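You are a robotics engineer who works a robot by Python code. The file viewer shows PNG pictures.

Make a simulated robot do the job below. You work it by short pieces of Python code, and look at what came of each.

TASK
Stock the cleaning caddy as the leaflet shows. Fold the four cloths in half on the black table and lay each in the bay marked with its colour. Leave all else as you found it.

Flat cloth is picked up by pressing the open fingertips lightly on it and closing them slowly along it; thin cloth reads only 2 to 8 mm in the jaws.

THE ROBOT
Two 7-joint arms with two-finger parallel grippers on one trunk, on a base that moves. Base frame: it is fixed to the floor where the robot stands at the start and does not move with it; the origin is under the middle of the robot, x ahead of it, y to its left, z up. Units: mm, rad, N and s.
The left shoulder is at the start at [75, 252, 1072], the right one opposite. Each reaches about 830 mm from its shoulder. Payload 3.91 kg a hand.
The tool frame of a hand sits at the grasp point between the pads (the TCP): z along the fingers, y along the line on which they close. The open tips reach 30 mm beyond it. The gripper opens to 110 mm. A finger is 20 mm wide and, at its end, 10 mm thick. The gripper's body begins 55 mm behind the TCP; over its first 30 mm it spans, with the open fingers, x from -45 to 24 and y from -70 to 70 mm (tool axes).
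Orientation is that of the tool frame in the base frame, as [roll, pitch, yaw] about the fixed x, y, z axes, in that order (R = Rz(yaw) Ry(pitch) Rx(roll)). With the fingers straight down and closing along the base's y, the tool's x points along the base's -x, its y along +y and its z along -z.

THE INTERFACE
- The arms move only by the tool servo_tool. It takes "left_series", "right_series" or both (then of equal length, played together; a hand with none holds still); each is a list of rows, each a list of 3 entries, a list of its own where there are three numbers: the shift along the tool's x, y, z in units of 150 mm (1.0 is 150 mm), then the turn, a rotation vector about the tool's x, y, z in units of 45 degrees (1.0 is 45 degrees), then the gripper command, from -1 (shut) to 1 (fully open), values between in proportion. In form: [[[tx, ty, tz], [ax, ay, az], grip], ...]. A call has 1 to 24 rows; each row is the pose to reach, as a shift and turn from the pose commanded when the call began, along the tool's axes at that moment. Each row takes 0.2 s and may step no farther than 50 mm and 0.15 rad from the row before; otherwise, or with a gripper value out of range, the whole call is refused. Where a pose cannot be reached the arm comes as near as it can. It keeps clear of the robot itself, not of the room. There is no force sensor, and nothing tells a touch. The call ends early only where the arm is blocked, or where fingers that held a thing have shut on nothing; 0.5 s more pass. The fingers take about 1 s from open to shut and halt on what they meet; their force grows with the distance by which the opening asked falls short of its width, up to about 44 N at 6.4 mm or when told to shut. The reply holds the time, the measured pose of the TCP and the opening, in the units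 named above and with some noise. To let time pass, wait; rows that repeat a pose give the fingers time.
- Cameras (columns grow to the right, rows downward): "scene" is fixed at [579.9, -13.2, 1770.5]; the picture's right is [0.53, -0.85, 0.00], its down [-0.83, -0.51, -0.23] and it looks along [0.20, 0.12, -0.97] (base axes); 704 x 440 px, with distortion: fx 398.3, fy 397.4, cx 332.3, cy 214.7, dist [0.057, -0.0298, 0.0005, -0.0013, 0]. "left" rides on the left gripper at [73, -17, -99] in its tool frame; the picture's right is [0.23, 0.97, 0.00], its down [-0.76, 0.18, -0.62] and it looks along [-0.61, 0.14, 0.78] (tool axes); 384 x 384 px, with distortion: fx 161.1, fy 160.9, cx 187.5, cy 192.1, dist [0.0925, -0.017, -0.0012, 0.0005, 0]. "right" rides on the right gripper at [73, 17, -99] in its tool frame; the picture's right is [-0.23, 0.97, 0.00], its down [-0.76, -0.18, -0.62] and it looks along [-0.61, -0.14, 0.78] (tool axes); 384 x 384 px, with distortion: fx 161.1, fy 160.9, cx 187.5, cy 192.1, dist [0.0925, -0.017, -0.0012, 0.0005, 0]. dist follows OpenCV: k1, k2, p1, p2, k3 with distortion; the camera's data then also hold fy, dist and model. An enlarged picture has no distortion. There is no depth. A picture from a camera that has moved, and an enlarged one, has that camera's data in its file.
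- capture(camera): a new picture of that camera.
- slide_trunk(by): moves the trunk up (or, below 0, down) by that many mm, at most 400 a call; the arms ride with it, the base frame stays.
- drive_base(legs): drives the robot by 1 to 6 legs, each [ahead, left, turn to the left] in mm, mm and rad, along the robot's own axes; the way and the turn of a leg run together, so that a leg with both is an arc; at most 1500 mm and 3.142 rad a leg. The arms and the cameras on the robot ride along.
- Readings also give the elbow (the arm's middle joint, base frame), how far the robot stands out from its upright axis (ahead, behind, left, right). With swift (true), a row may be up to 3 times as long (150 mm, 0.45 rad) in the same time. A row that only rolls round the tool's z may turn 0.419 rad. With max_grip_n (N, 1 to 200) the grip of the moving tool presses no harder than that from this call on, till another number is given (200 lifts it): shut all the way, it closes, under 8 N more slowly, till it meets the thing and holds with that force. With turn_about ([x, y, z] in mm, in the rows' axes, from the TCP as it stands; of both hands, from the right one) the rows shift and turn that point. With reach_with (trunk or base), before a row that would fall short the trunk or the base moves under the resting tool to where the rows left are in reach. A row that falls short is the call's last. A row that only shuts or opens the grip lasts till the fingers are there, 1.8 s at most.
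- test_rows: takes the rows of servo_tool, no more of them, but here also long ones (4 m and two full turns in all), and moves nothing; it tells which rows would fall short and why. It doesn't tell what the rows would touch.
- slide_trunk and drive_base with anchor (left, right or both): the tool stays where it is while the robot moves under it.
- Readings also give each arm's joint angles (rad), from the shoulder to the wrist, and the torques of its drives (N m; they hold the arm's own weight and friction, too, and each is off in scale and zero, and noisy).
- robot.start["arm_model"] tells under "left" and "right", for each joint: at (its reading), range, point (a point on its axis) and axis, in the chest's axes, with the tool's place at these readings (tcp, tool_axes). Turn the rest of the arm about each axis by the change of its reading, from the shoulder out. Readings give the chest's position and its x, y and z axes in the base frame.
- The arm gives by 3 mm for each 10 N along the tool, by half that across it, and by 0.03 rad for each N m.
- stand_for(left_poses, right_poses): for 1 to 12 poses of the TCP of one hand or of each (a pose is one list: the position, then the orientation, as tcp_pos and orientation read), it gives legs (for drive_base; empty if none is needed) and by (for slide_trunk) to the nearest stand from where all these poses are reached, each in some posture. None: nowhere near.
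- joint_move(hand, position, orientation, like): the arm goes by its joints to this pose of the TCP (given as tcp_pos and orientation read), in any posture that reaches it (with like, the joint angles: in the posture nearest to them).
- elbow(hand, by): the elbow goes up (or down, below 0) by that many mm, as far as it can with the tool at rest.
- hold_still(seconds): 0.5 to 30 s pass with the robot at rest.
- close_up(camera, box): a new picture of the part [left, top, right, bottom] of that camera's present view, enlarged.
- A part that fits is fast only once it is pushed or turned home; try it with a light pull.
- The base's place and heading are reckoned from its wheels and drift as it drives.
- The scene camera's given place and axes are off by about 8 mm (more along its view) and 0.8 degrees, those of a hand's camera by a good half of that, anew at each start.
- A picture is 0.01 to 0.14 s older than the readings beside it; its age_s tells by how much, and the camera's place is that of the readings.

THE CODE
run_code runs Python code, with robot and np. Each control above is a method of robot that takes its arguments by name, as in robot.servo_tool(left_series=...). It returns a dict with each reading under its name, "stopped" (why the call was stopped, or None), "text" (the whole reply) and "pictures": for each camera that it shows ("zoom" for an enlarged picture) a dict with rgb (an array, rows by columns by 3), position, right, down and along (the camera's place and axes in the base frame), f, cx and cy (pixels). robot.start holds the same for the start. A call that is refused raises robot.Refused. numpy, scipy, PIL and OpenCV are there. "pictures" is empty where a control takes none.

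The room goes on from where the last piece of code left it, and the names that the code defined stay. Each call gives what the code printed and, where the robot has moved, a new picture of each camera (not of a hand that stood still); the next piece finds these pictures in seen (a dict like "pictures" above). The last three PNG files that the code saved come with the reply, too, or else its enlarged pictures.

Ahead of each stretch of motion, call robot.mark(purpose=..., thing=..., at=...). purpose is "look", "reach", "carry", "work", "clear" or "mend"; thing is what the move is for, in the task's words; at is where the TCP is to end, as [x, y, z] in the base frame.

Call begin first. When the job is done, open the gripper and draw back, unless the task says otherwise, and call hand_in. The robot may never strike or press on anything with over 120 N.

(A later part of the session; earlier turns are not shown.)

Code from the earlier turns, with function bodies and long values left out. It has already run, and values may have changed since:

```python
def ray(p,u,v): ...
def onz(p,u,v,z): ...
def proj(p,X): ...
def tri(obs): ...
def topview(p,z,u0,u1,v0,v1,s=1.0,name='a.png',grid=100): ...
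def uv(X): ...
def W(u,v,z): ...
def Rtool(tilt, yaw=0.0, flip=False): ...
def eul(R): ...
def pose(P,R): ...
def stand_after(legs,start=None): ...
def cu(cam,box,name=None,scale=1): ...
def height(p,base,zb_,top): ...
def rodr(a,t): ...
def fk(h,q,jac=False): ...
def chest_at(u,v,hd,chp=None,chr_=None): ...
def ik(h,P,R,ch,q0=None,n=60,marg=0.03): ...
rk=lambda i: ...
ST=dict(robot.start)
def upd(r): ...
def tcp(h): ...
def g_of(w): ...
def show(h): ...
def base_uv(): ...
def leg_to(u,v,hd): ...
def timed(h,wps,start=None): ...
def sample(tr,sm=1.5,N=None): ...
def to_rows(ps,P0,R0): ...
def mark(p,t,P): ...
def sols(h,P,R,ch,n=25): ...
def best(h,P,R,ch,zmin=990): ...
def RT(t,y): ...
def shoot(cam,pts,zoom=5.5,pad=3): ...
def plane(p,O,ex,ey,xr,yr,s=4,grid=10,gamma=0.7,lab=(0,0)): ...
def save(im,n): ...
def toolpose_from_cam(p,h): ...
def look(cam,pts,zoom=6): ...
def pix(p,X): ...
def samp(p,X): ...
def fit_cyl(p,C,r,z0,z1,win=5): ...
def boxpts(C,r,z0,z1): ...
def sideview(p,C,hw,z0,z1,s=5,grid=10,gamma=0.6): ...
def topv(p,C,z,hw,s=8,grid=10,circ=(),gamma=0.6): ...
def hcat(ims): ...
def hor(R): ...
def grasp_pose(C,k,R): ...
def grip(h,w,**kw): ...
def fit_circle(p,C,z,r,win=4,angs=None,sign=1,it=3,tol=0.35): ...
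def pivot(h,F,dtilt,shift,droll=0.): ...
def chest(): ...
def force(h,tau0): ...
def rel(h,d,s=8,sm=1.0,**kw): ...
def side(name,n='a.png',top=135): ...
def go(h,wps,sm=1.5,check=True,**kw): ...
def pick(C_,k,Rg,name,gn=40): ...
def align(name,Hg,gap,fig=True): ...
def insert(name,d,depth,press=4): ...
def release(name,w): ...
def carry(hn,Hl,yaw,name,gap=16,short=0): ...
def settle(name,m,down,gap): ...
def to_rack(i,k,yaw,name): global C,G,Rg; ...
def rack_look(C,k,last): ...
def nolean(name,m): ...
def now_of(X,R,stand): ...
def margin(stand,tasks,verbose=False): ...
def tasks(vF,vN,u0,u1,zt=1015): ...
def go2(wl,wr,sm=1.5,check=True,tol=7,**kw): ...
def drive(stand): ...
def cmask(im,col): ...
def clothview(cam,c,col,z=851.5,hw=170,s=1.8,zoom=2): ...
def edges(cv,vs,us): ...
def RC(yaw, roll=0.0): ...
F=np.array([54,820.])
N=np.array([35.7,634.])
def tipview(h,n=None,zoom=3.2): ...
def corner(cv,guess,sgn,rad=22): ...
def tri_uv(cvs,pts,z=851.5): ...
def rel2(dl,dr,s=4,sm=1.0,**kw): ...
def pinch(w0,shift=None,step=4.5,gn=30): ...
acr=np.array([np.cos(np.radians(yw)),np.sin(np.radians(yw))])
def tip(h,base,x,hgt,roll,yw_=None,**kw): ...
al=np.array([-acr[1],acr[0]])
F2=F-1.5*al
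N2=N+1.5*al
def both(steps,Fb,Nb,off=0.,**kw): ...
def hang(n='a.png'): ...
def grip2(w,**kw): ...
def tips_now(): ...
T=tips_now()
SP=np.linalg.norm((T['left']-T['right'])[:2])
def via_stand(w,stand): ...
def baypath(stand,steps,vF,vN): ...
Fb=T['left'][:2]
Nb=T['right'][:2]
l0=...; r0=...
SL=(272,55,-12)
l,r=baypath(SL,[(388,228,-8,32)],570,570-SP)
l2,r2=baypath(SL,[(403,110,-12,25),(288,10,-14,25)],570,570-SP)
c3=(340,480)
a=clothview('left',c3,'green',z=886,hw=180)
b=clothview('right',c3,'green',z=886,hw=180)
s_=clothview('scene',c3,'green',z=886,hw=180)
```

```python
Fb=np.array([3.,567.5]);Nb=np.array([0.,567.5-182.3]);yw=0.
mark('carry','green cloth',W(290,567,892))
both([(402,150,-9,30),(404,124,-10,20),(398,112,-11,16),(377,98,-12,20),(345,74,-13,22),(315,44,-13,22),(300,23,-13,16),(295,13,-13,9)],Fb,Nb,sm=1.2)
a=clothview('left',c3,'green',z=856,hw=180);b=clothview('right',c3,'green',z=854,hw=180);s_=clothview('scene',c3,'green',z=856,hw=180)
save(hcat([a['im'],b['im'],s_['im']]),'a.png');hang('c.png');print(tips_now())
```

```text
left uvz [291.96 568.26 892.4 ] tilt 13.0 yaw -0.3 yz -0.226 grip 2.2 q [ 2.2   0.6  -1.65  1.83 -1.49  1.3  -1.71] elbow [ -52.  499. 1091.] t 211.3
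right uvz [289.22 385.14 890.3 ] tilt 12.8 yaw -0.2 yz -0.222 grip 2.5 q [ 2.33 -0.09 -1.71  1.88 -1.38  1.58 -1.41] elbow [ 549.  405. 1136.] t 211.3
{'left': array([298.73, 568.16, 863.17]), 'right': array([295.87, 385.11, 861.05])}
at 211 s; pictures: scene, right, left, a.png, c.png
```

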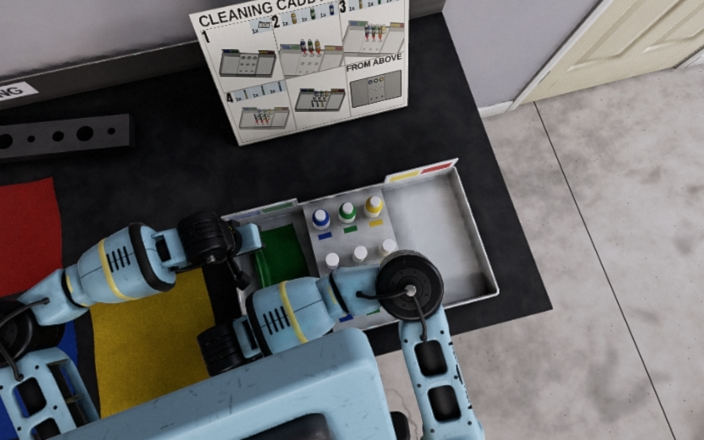

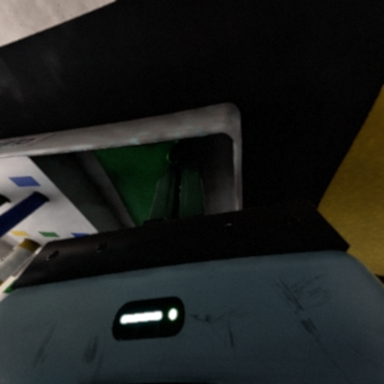

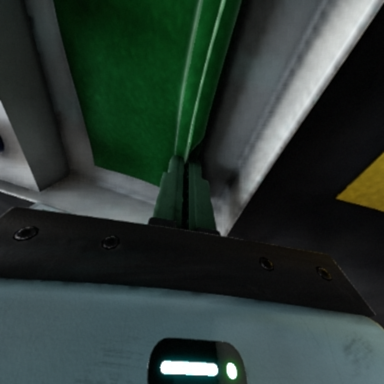

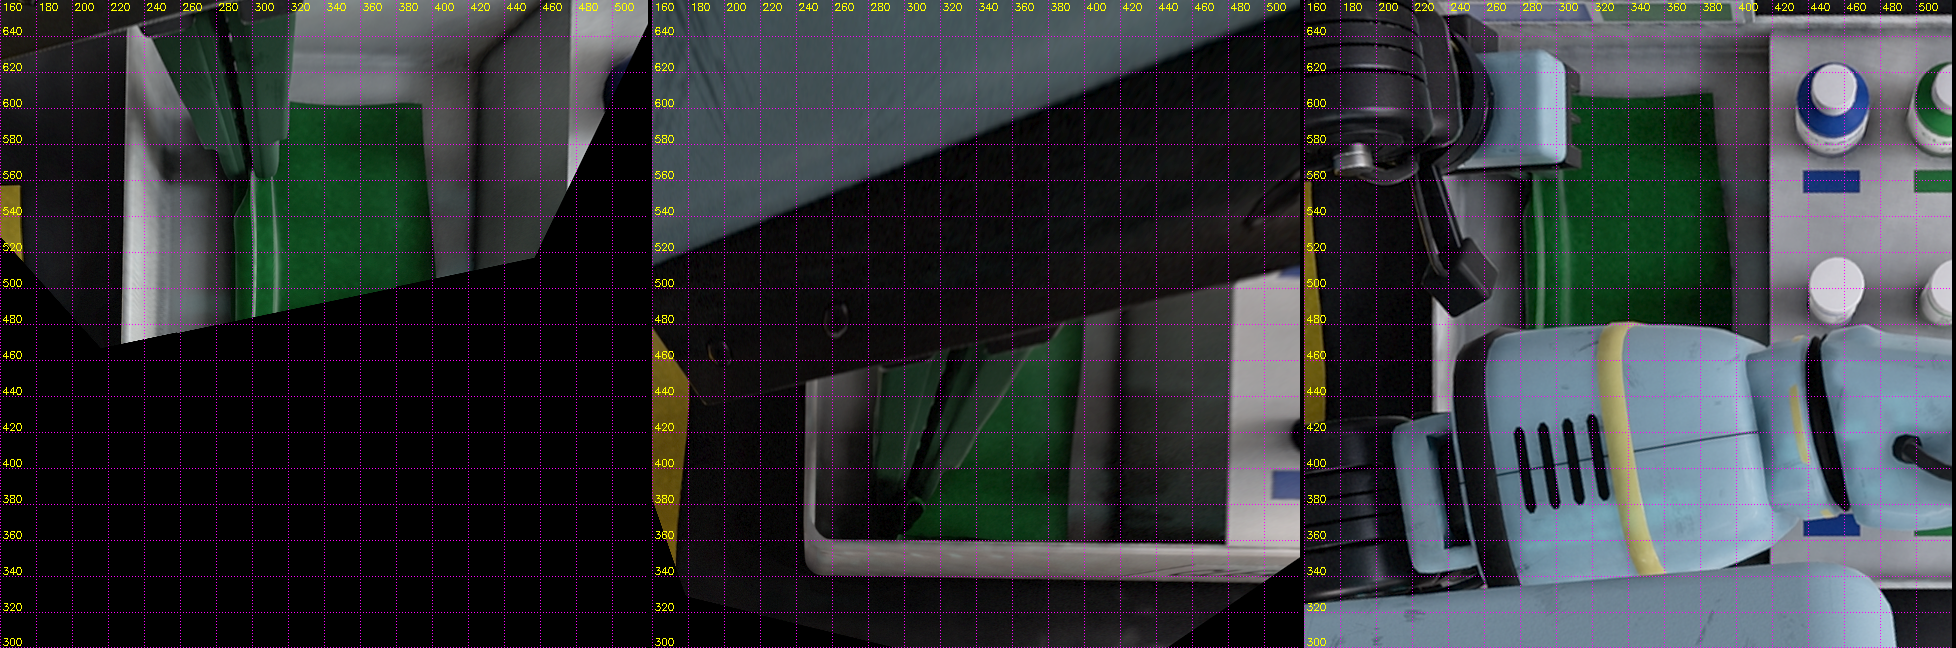

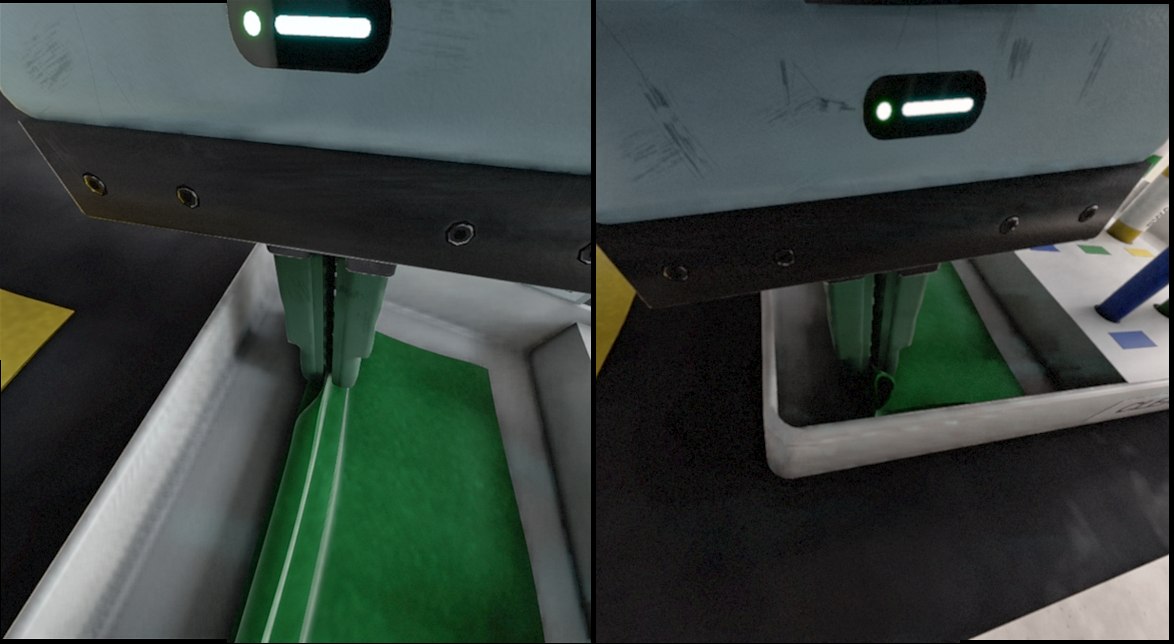

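```python
mark('clear','green cloth',W(285,567,960))
grip2(28)
both([(292,24,-12,8),(286,62,-6,18)],Fb,Nb,sm=1.0)
a=clothview('left',c3,'green',z=856,hw=180);b=clothview('right',c3,'green',z=854,hw=180);s_=clothview('scene',c3,'green',z=856,hw=180)
save(hcat([a['im'],b['im'],s_['im']]),'a.png');hang('c.png')
```

```text
left uvz [285.64 566.91 941.2 ] tilt 5.9 yaw -0.4 yz -0.102 grip 28.2 q [ 2.3   0.55 -1.62  1.79 -1.4   1.48 -1.7 ] elbow [ -35.  500. 1123.] t 213.6
right uvz [282.42 384.86 939.3 ] tilt 6.2 yaw 0.3 yz -0.108 grip 28.5 q [ 2.37 -0.03 -1.58  1.91 -1.33  1.58 -1.43] elbow [ 569.  400. 1152.] t 213.6
at 214 s; pictures: scene, right, left, a.png, c.png
```

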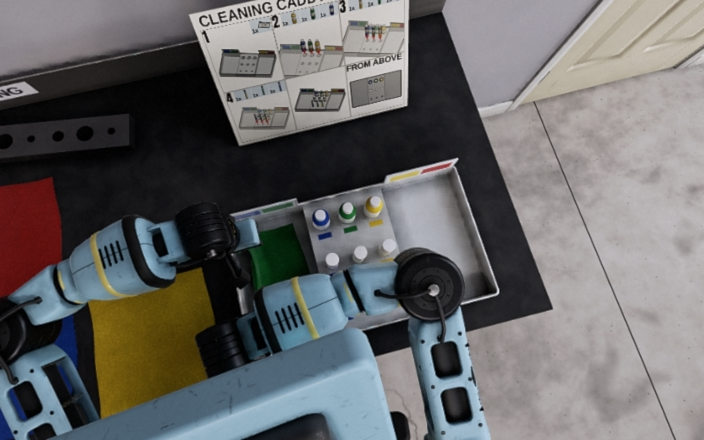

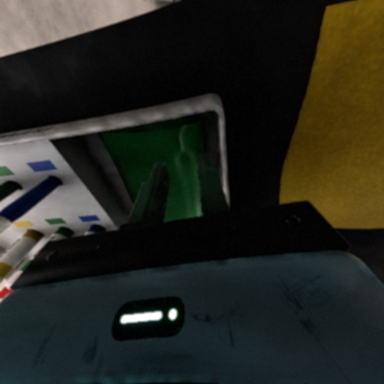

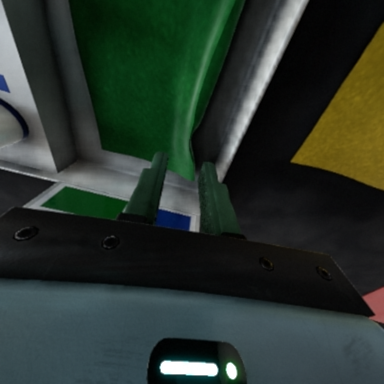

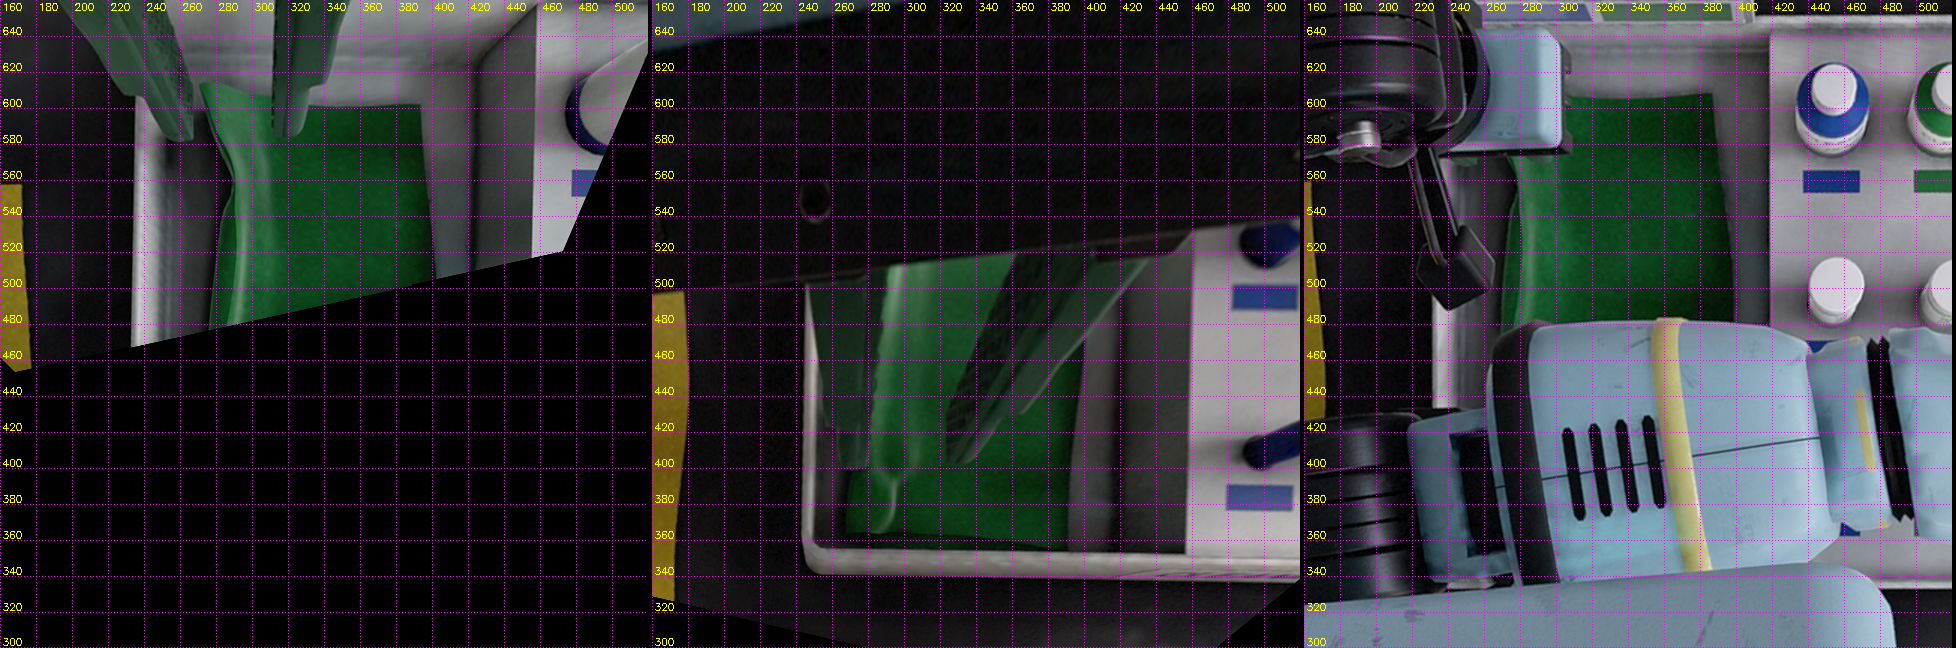

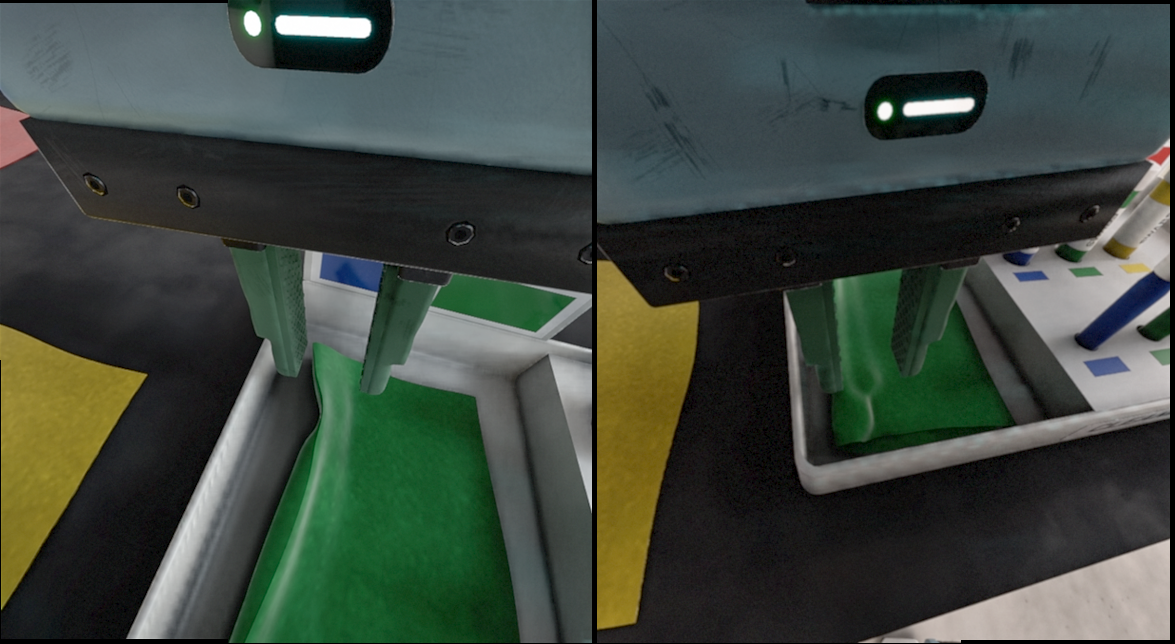

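```python
def closeview(h,pts,zoom=3.5,g=0.5):
    p=look(h,pts,zoom);return (255*(p['rgb'][::-1,::-1]/max(1.,np.percentile(p['rgb'],99.5))).clip(0,1)**g).astype(np.uint8)
save(closeview('right',[W(u,v,z) for u in(255,420) for v in(345,470) for z in(853,880)],5),'a.png')
save(closeview('left',[W(u,v,z) for u in(255,420) for v in(500,625) for z in(853,880)],3.5),'b.png')
```

```text
at 214 s; pictures: a.png, b.png
```

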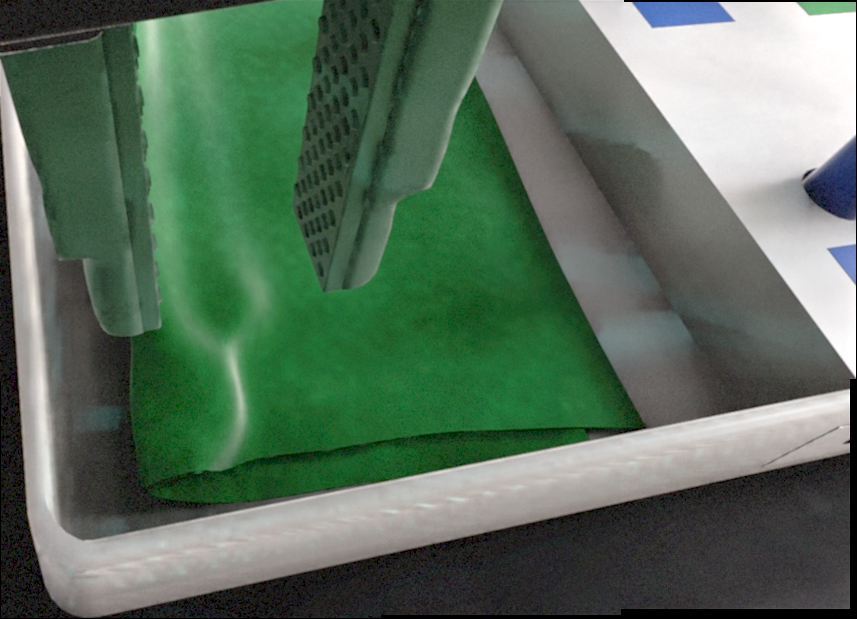

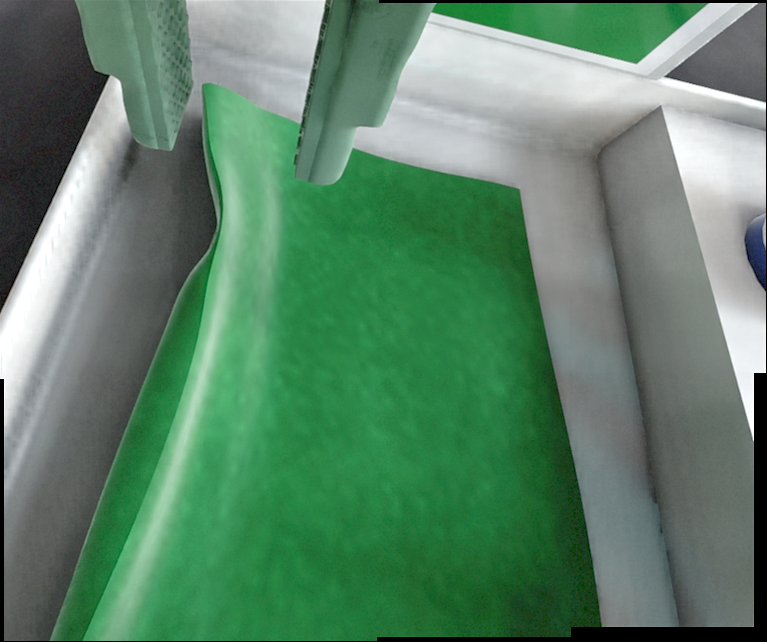

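```python
def foldsteps(sg=1):
    lift=[(0,35,0,14),(-12*sg,85,6*sg,22),(-55*sg,128,16*sg,22)]
    lay=[(-48*sg,113,16*sg,16),(-15*sg,103,16*sg,20),(25*sg,82,16*sg,22),(58*sg,50,15*sg,22),(76*sg,22,15*sg,18),(82*sg,10,15*sg,10)]
    return lift,lay
def testfold(stand,Fc,Nc,sg=1):
    lift,lay=foldsteps(sg);steps=[(0,135,0,45),(0,0,0,45),lift[-1],lay[1],lay[-1],(70*sg,0,0,45)]
    l=[via_stand(tip('left',np.array(Fc,float),x,h_,r_,yw_=0,s=45),stand) for x,h_,r_,s in steps]
    r=[via_stand(tip('right',np.array(Nc,float),x,h_,r_,yw_=0,s=45),stand) for x,h_,r_,s in steps]
    print(stand,end=' ');go2(l,r,test=True)
for st in ((60,5,-12),(40,5,-12),(80,15,-12),(50,15,-8)): testfold(st,(47,522),(47,335))
```

```text
(60, 5, -12) 16 rows; every row is in reach
(40, 5, -12) 16 rows; every row is in reach
(80, 15, -12) 16 rows; right hand would fall short: row 3, 9 (row 3: the arm would meet the robot's body; short by 7.0 mm and 0.017 rad; another posture of the arm reaches the last pose; with reach_with the robot looks for a place from which the rows are in reach)
(50, 15, -8) 16 rows; every row is in reach
at 214 s; pictures: scene
```

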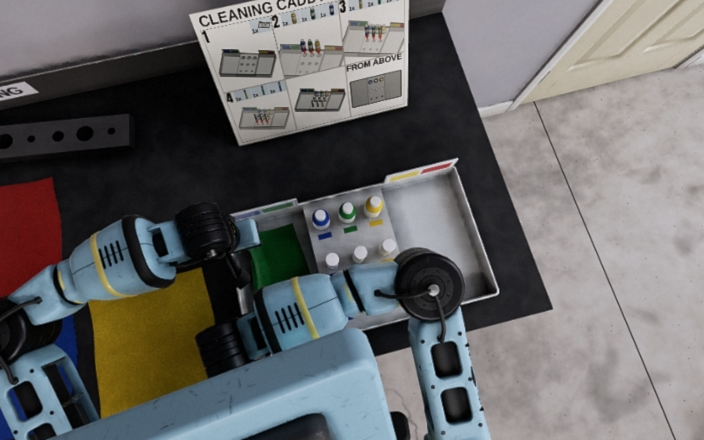

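```python
def ready(stand,Fc,Nc,name,hgt=125):
    mark('reach',name,W(*Fc,880))
    l=via_stand(tip('left',np.array(Fc,float),0,hgt,0,yw_=0,s=35,w=46),stand);r=via_stand(tip('right',np.array(Nc,float),0,hgt,0,yw_=0,s=35,w=46),stand)
    print('via',uv(l['P']),uv(r['P']))
    return l,r
def survey(c,col):
    vl=clothview('left',c,col,z=852.5);vr=clothview('right',c,col,z=848)
    print('L');edges(vl,[c[1]+d for d in(40,70,95,110)],[c[0]+d for d in(-100,-50,0,50,100)]);print('R');edges(vr,[c[1]+d for d in(-110,-95,-70,-40)],[c[0]+d for d in(-100,-50,0,50,100)])
    save(hcat([vl['im'],vr['im']]),'a.png');return vl,vr
SY=(40,3,-12)
l,r=ready(SY,(47,522),(47,335),'yellow cloth')
go2([l],[r]);drive(SY)
vl,vr=survey((50,430),'yellow')
```

```text
via [ 281.11  576.34 1004.3 ] [ 281.84  389.34 1003.  ]
left uvz [ 280.73  575.93 1003.8 ] tilt 0.1 yaw 0.3 yz -0.002 grip 46.2 q [ 2.42  0.48 -1.6   1.67 -1.3   1.65 -1.74] elbow [ -16.  496. 1161.] t 214.9
right uvz [ 282.3   389.18 1003.1 ] tilt 0.2 yaw 0.2 yz -0.004 grip 46.5 q [ 2.42  0.04 -1.44  1.89 -1.25  1.61 -1.48] elbow [ 589.  392. 1173.] t 214.9
base [ 46.87  -0.92 -12.46] None
left uvz [  51.67  523.27 1004.2 ] tilt 0.1 yaw -0.2 yz -0.002 grip 46.2 q [ 2.42  0.48 -1.6   1.67 -1.3   1.65 -1.74] elbow [-246.  446. 1161.] t 217.7
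right uvz [  51.24  335.72 1003.8 ] tilt 0.2 yaw -0.3 yz -0.004 grip 46.5 q [ 2.43  0.04 -1.45  1.89 -1.24  1.6  -1.48] elbow [ 359.  335. 1176.] t 217.7
L
   v 470: u -77.5 .. 176.9 mid 49.7 w 254.4
   v 500: u -75.8 .. 174.2 mid 49.2 w 250.0
   v 525: u -77.5 .. 172.5 mid 47.5 w 250.0
   v 540: u -78.6 .. 171.9 mid 46.7 w 250.6
   u -50: v 410.8 .. 561.4
   u 0: v 421.4 .. 564.7
   u 50: v 432.5 .. 568.1
   u 100: v 444.2 .. 562.5
   u 150: v 455.8 .. 559.2
R
   v 320: u -79.7 .. 169.7 mid 45.0 w 249.4
   v 335: u -78.6 .. 169.7 mid 45.6 w 248.3
   v 360: u -78.1 .. 170.3 mid 46.1 w 248.3
   v 390: u -78.1 .. 173.1 mid 47.5 w 251.1
   u -50: v 315.8 .. 540.3
   u 0: v 318.1 .. 419.2
   u 50: v 316.4 .. 539.7
   u 100: v 316.9 .. 539.7
   u 150: v 311.4 .. 539.7
at 218 s; pictures: scene, right, left, a.png
```

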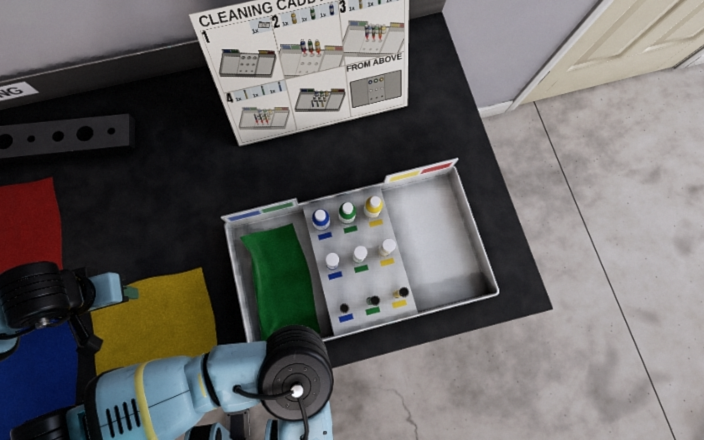

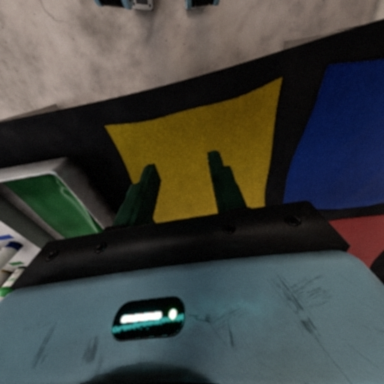

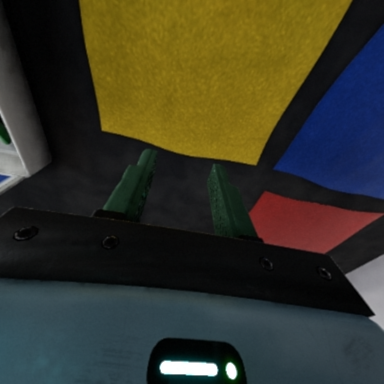

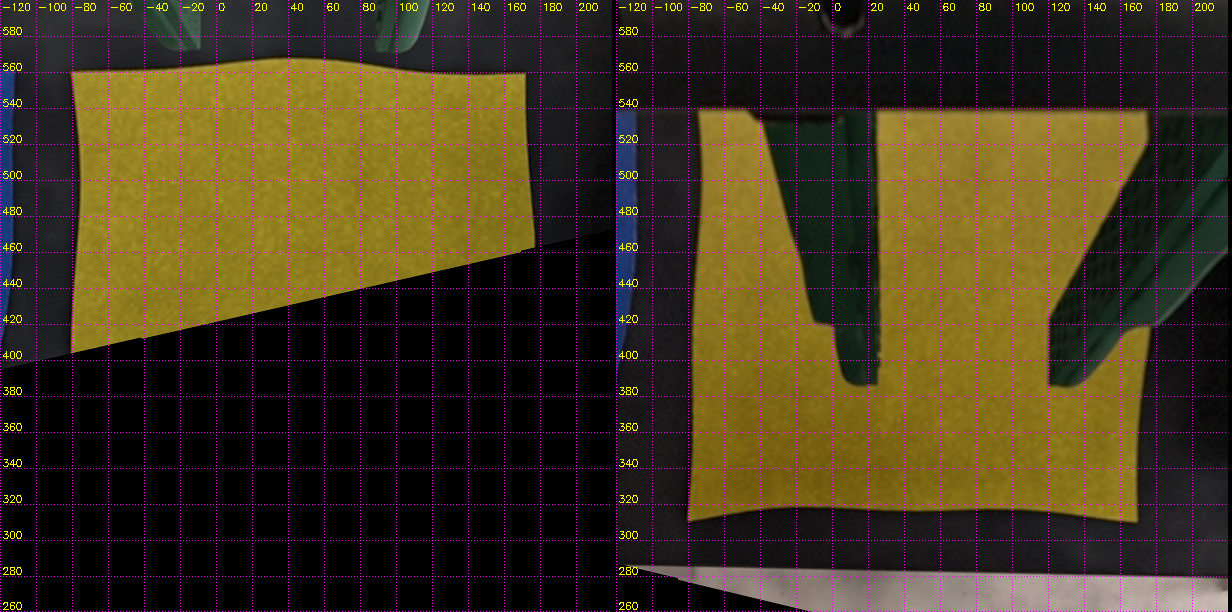

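```python
def touch(F_,N_,name,zl=875.3,zr=874.3):
    global F,N,yw,acr,al,F2,N2
    F=np.array(F_,float);N=np.array(N_,float);yw=-np.degrees(np.arctan2(*(F-N)));Rc=RC(yw)
    acr=np.array([np.cos(np.radians(yw)),np.sin(np.radians(yw))]);al=np.array([-acr[1],acr[0]]);F2=F-1.5*al;N2=N+1.5*al
    mark('reach',name,W(*F,879))
    go2([dict(P=W(*F,896),R=Rc,w=46,s=30),dict(P=W(*F,zl),s=6.5)],[dict(P=W(*N,895),R=Rc,w=46,s=30),dict(P=W(*N,zr),s=6.5)],sm=1.2,tol=10)
    lag={'left':tcp('left')[0][2]-zl,'right':tcp('right')[0][2]-zr};print('give',lag);return lag
lag=touch((50.5,529),(49,343),'yellow cloth')
```

```text
left uvz [ 50.31 529.17 879.1 ] tilt 0.1 yaw -0.3 yz -0.002 grip 46.5 q [ 2.23  0.5  -1.72  1.72 -1.49  1.46 -1.72] elbow [-248.  456. 1099.] t 219.7
right uvz [ 48.93 343.61 878.1 ] tilt 0.3 yaw -0.1 yz -0.005 grip 46.5 q [ 2.25  0.01 -1.68  1.93 -1.49  1.43 -1.45] elbow [ 354.  350. 1109.] t 219.7
give {'left': np.float64(3.800000000000068), 'right': np.float64(3.800000000000068)}
at 220 s; pictures: scene, right, left
```

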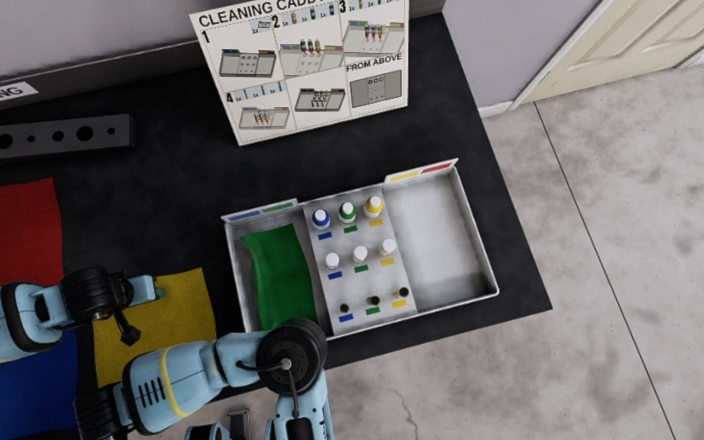

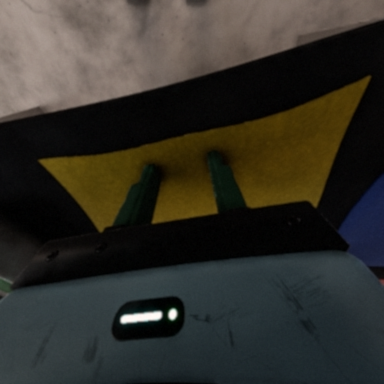

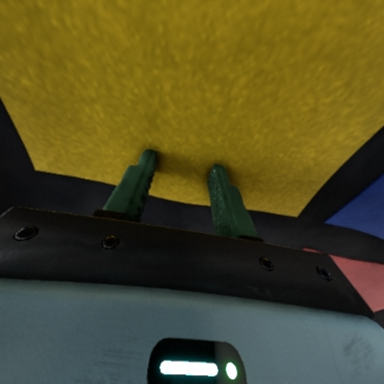

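```python
def fold(name,col,c,sg=1):
    mark('work',name,W(*(F+acr*90*sg),888))
    pinch(46)
    g=(ST['left_grip_width'],ST['right_grip_width']);assert 1.4<min(g) and max(g)<8,g
    a=clothview('left',c,col,z=852.5);b=clothview('right',c,col,z=848)
    edges(a,[F[1]-25],());edges(b,[N[1]-17],());print(tips_now())
    lift,lay=foldsteps(sg)
    both(lift,F2,N2,off=4,tol=9);hang('b.png')
    g=(ST['left_grip_width'],ST['right_grip_width']);assert 1.4<min(g),g
    both(lay,F2,N2,sm=1.2)
    c2=(c[0]+35*sg,c[1]);a=clothview('left',c2,col,z=853);b=clothview('right',c2,col,z=849);s_=clothview('scene',c2,col,z=853)
    save(hcat([a['im'],b['im'],s_['im']]),'a.png');hang('c.png')
fold('yellow cloth','yellow',(50,440))
```

```text
left uvz [ 50.93 528.52 878.9 ] tilt 0.3 yaw -0.4 yz -0.004 grip 2.2 q [ 2.23  0.5  -1.72  1.72 -1.49  1.46 -1.72] elbow [-249.  457. 1099.] t 223.7
right uvz [ 49.49 343.6  878.1 ] tilt 0.4 yaw -0.2 yz -0.007 grip 9.0 q [ 2.25  0.01 -1.68  1.93 -1.49  1.44 -1.45] elbow [ 354.  350. 1109.] t 223.7
Traceback (most recent call last):
  File "code83", line 14, in <module>
    fold('yellow cloth','yellow',(50,440))
    ~~~~^^^^^^^^^^^^^^^^^^^^^^^^^^^^^^^^^^
  File "code83", line 5, in fold
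    g=(ST['left_grip_width'],ST['right_grip_width']);assert 1.4<min(g) and max(g)<8,g
                                                            ^^^^^^^^^^^^^^^^^^^^^^^
AssertionError: (2.2, 9.0)
at 224 s; pictures: scene, right, left
```

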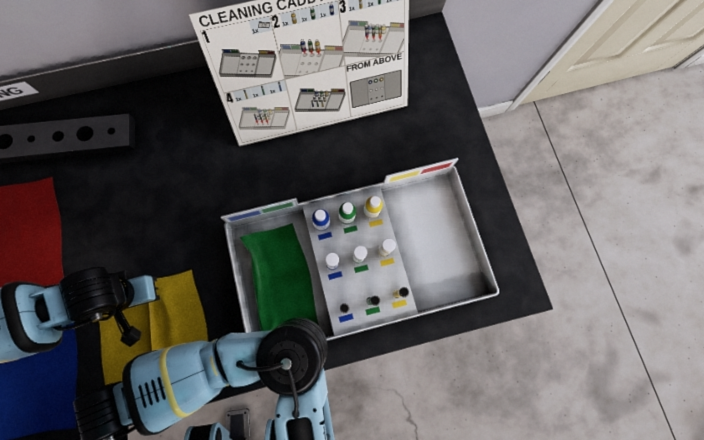

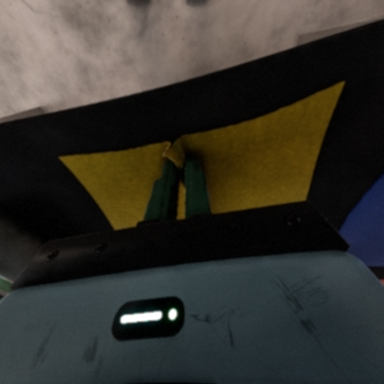

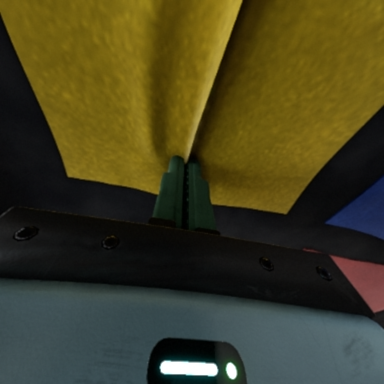

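```python
r=robot.capture(camera='right');print({k:v for k,v in r.items() if 'grip' in k})
save(hcat([tipview('left'),tipview('right')]),'a.png')
c=(50,440);a=clothview('left',c,'yellow',z=852.5);b=clothview('right',c,'yellow',z=848)
edges(a,[F[1]-25],());edges(b,[N[1]-17],());print(tips_now())
save(hcat([a['im'],b['im']]),'b.png')
P,R=tcp('right');save(closeview('right',[P+R@np.array([x,y,z]) for x in(-15,45) for y in(-30,30) for z in(0,32)],6),'c.png')
```

```text
{}
   v 504: u -62.5 .. 153.6 mid 45.6 w 216.1
   v 326: u -65.3 .. 150.3 mid 42.5 w 215.6
{'left': array([ 51.04, 528.64, 848.9 ]), 'right': array([ 49.69, 343.66, 848.1 ])}
at 224 s; pictures: a.png, b.png, c.png
```

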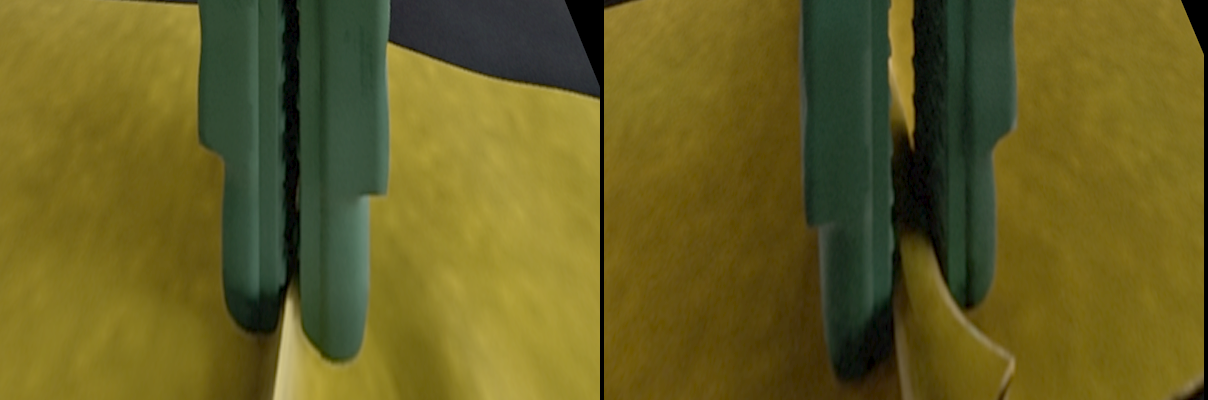

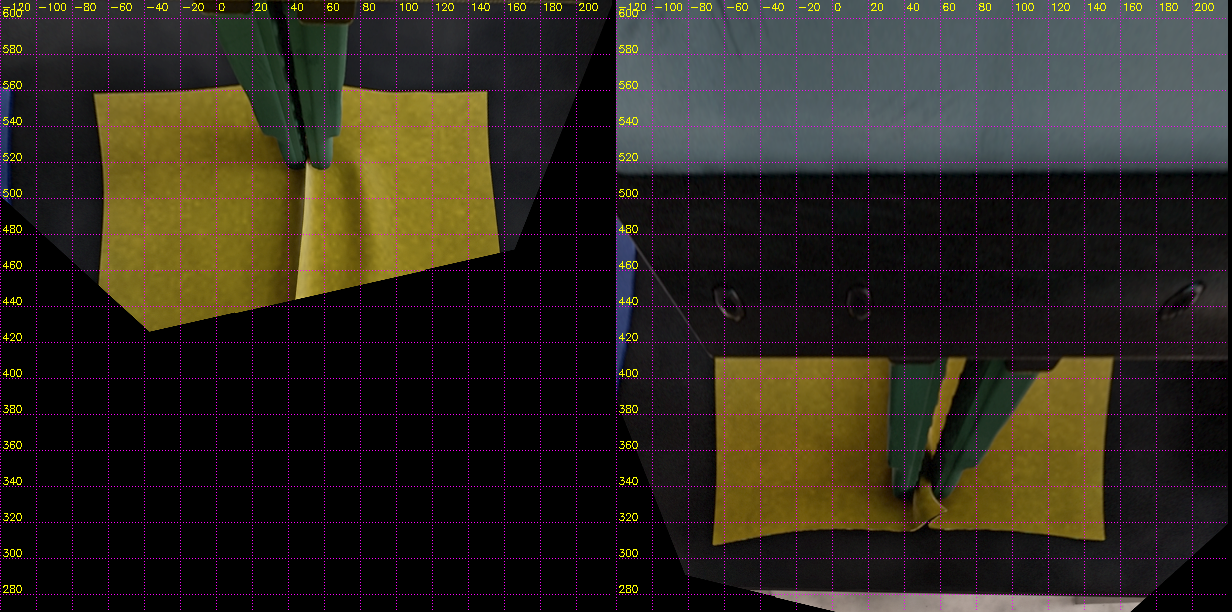

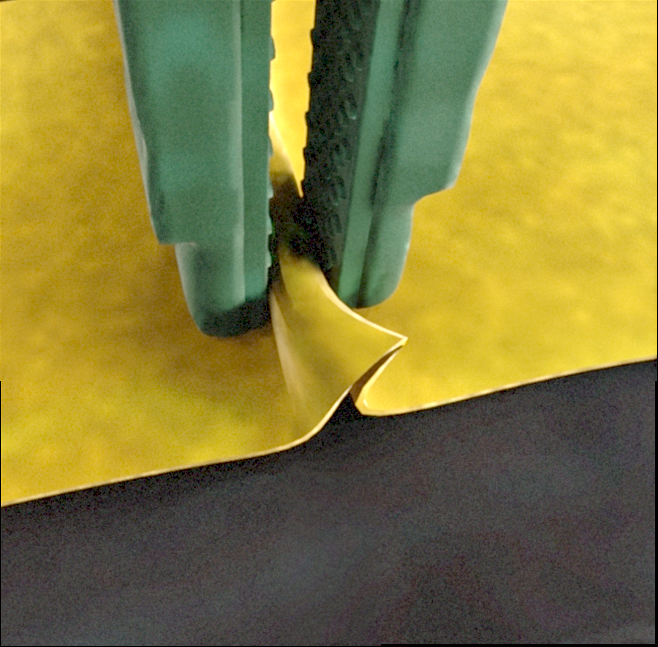

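```python
def liftlay(col,c,sg=1):
    lift,lay=foldsteps(sg)
    both(lift,F2,N2,off=4,tol=9);hang('b.png')
    g=(ST['left_grip_width'],ST['right_grip_width']);assert 1.4<min(g),g
    both(lay,F2,N2,sm=1.2)
    c2=(c[0]+35*sg,c[1]);a=clothview('left',c2,col,z=853);b=clothview('right',c2,col,z=849)
    save(hcat([a['im'],b['im']]),'a.png');hang('c.png')
liftlay('yellow',c)
```

```text
left uvz [   3.55  528.68 1006.9 ] tilt 16.2 yaw -0.6 yz 0.279 grip 2.2 q [ 2.52  0.45 -1.76  1.64 -1.27  1.81 -1.8 ] elbow [-238.  438. 1189.] t 226.2
right uvz [   3.06  345.36 1005.8 ] tilt 16.6 yaw -0.7 yz 0.286 grip 6.2 q [ 2.33  0.04 -1.4   1.89 -1.34  1.39 -1.47] elbow [ 363.  342. 1147.] t 226.2
left uvz [140.23 527.27 887.9 ] tilt 14.9 yaw -0.5 yz 0.258 grip 2.2 q [ 2.29  0.06 -1.83  1.31 -1.38  1.64 -1.73] elbow [-106.  450. 1122.] t 231.2
right uvz [138.95 343.2  887.  ] tilt 14.8 yaw -0.5 yz 0.256 grip 6.2 q [ 2.12  0.46 -1.58  2.2  -1.56  1.31 -1.61] elbow [ 493.  299. 1073.] t 231.2
at 231 s; pictures: scene, right, left, b.png, a.png, c.png
```

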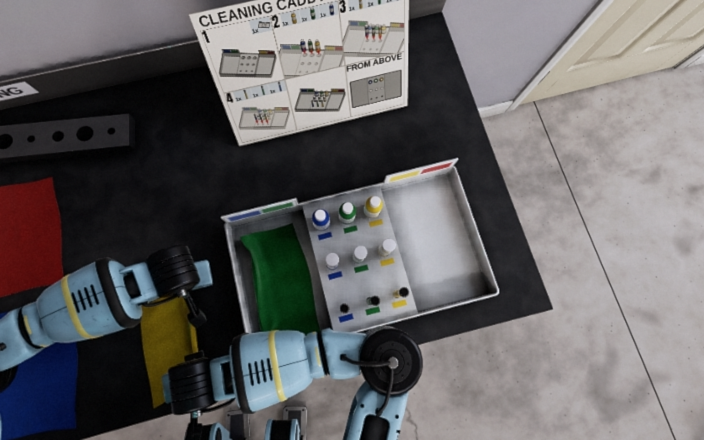

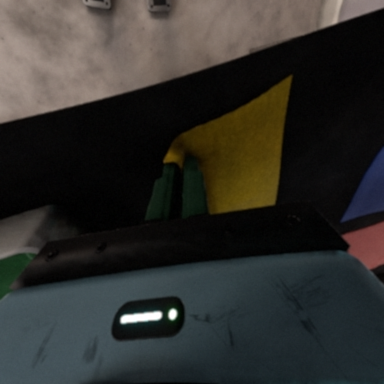

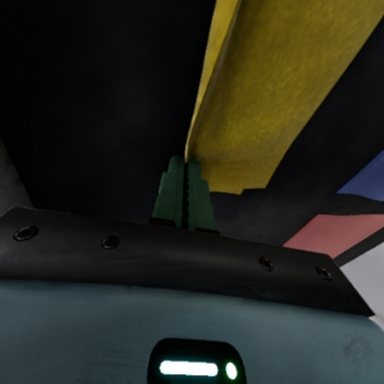

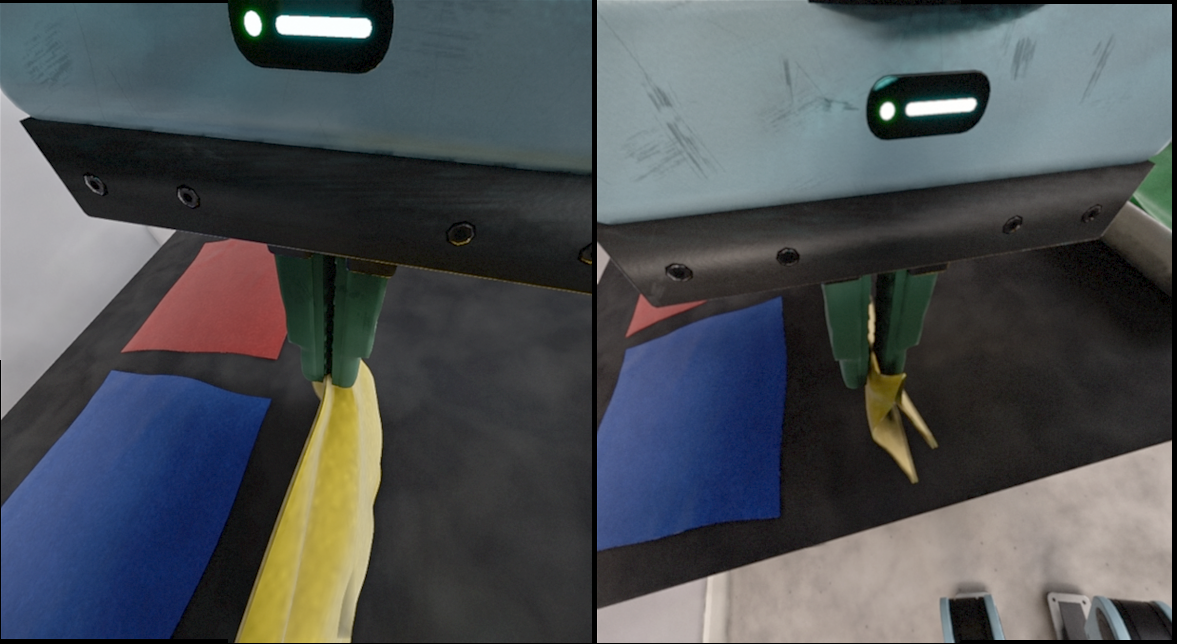

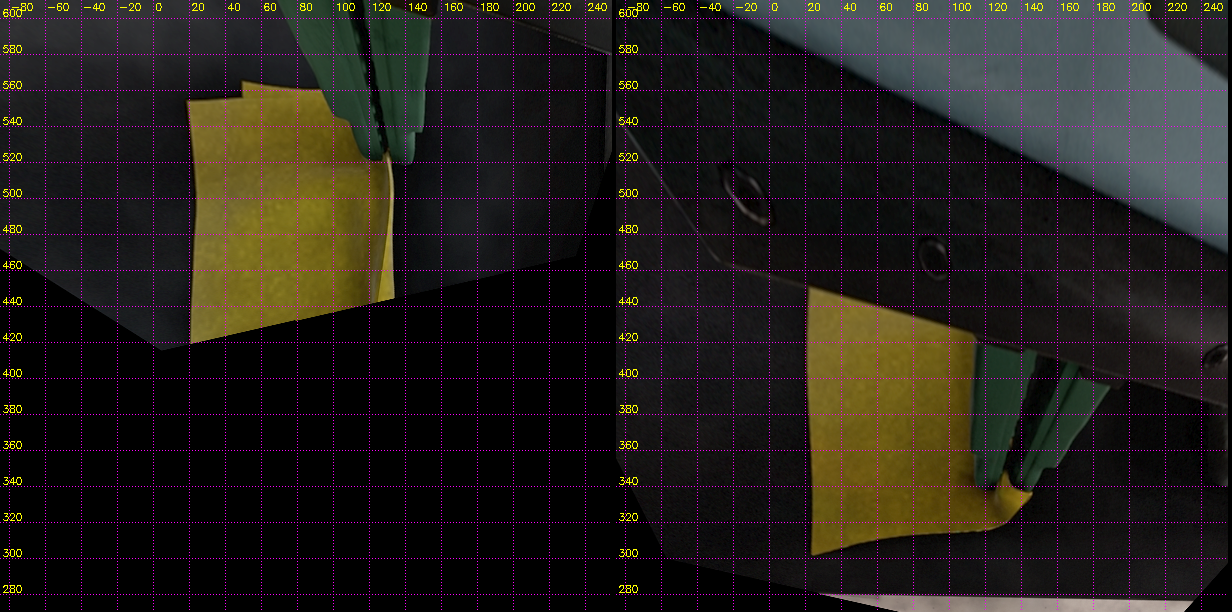

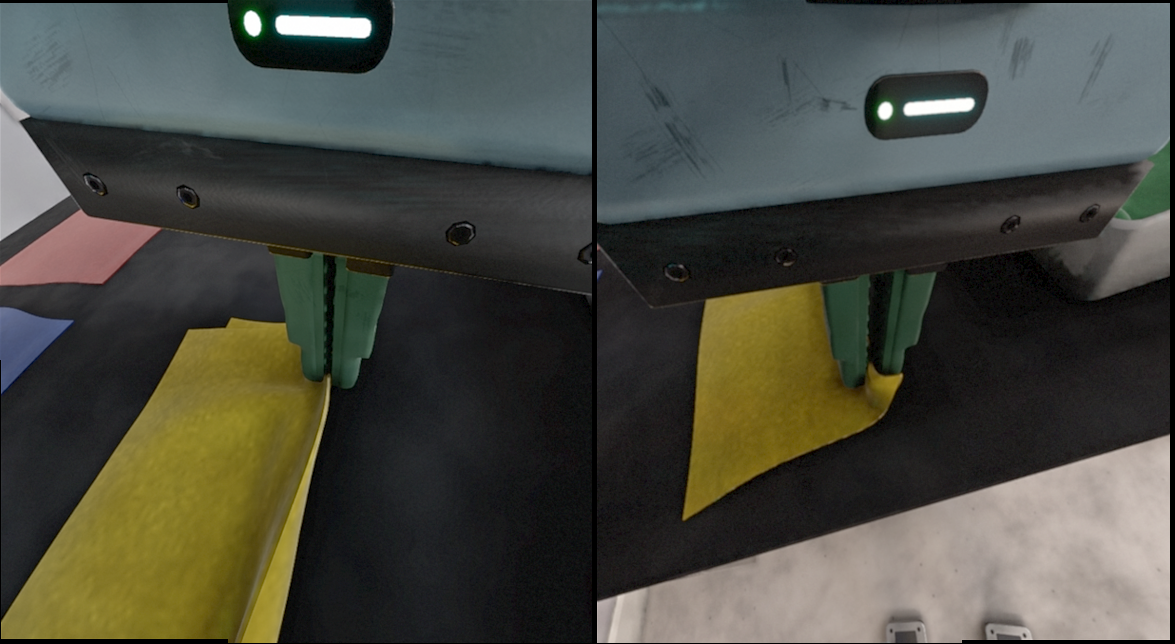

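```python
def letgo(name,col,c,sg=1,x=78):
    mark('clear',name,W(*(F+acr*x*sg),899))
    grip2(31)
    both([(84*sg,18,10*sg,8),(x*sg,22,0,8)],F2,N2,sm=1.0)
    c2=(c[0]+35*sg,c[1]);a=clothview('left',c2,col,z=853);b=clothview('right',c2,col,z=849);s_=clothview('scene',c2,col,z=853)
    save(hcat([a['im'],b['im'],s_['im']]),'a.png');hang('c.png');print(tips_now());return a,b
a,b=letgo('yellow cloth','yellow',c)
edges(a,(450,480,505,550),());edges(b,(320,330),())
save(closeview('right',[W(u,v,z) for u in(10,170) for v in(295,400) for z in(848,870)],4,0.7),'b.png')
```

```text
left uvz [129.26 526.72 901.3 ] tilt 0.0 yaw -0.5 yz 0.000 grip 31.0 q [ 2.29  0.26 -1.74  1.52 -1.41  1.46 -1.7 ] elbow [-170.  460. 1121.] t 233.2
right uvz [127.16 344.22 900.2 ] tilt 0.1 yaw -0.6 yz 0.002 grip 31.3 q [ 2.23  0.27 -1.61  2.1  -1.48  1.5  -1.51] elbow [ 435.  328. 1108.] t 233.2
{'left': array([129.25, 526.72, 871.3 ]), 'right': array([127.12, 344.22, 870.2 ])}
   v 450: u 20.3 .. 150.3 mid 85.3 w 130.0
   v 480: u 21.9 .. 151.4 mid 86.7 w 129.4
   v 505: u 21.9 .. 153.6 mid 87.8 w 131.7
   v 550: u 16.9 .. 146.9 mid 81.9 w 130.0
   v 320: u 24.2 .. 128.6 mid 76.4 w 104.4
   v 330: u 24.2 .. 151.9 mid 88.1 w 127.8
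at 233 s; pictures: scene, right, left, a.png, c.png, b.png
```

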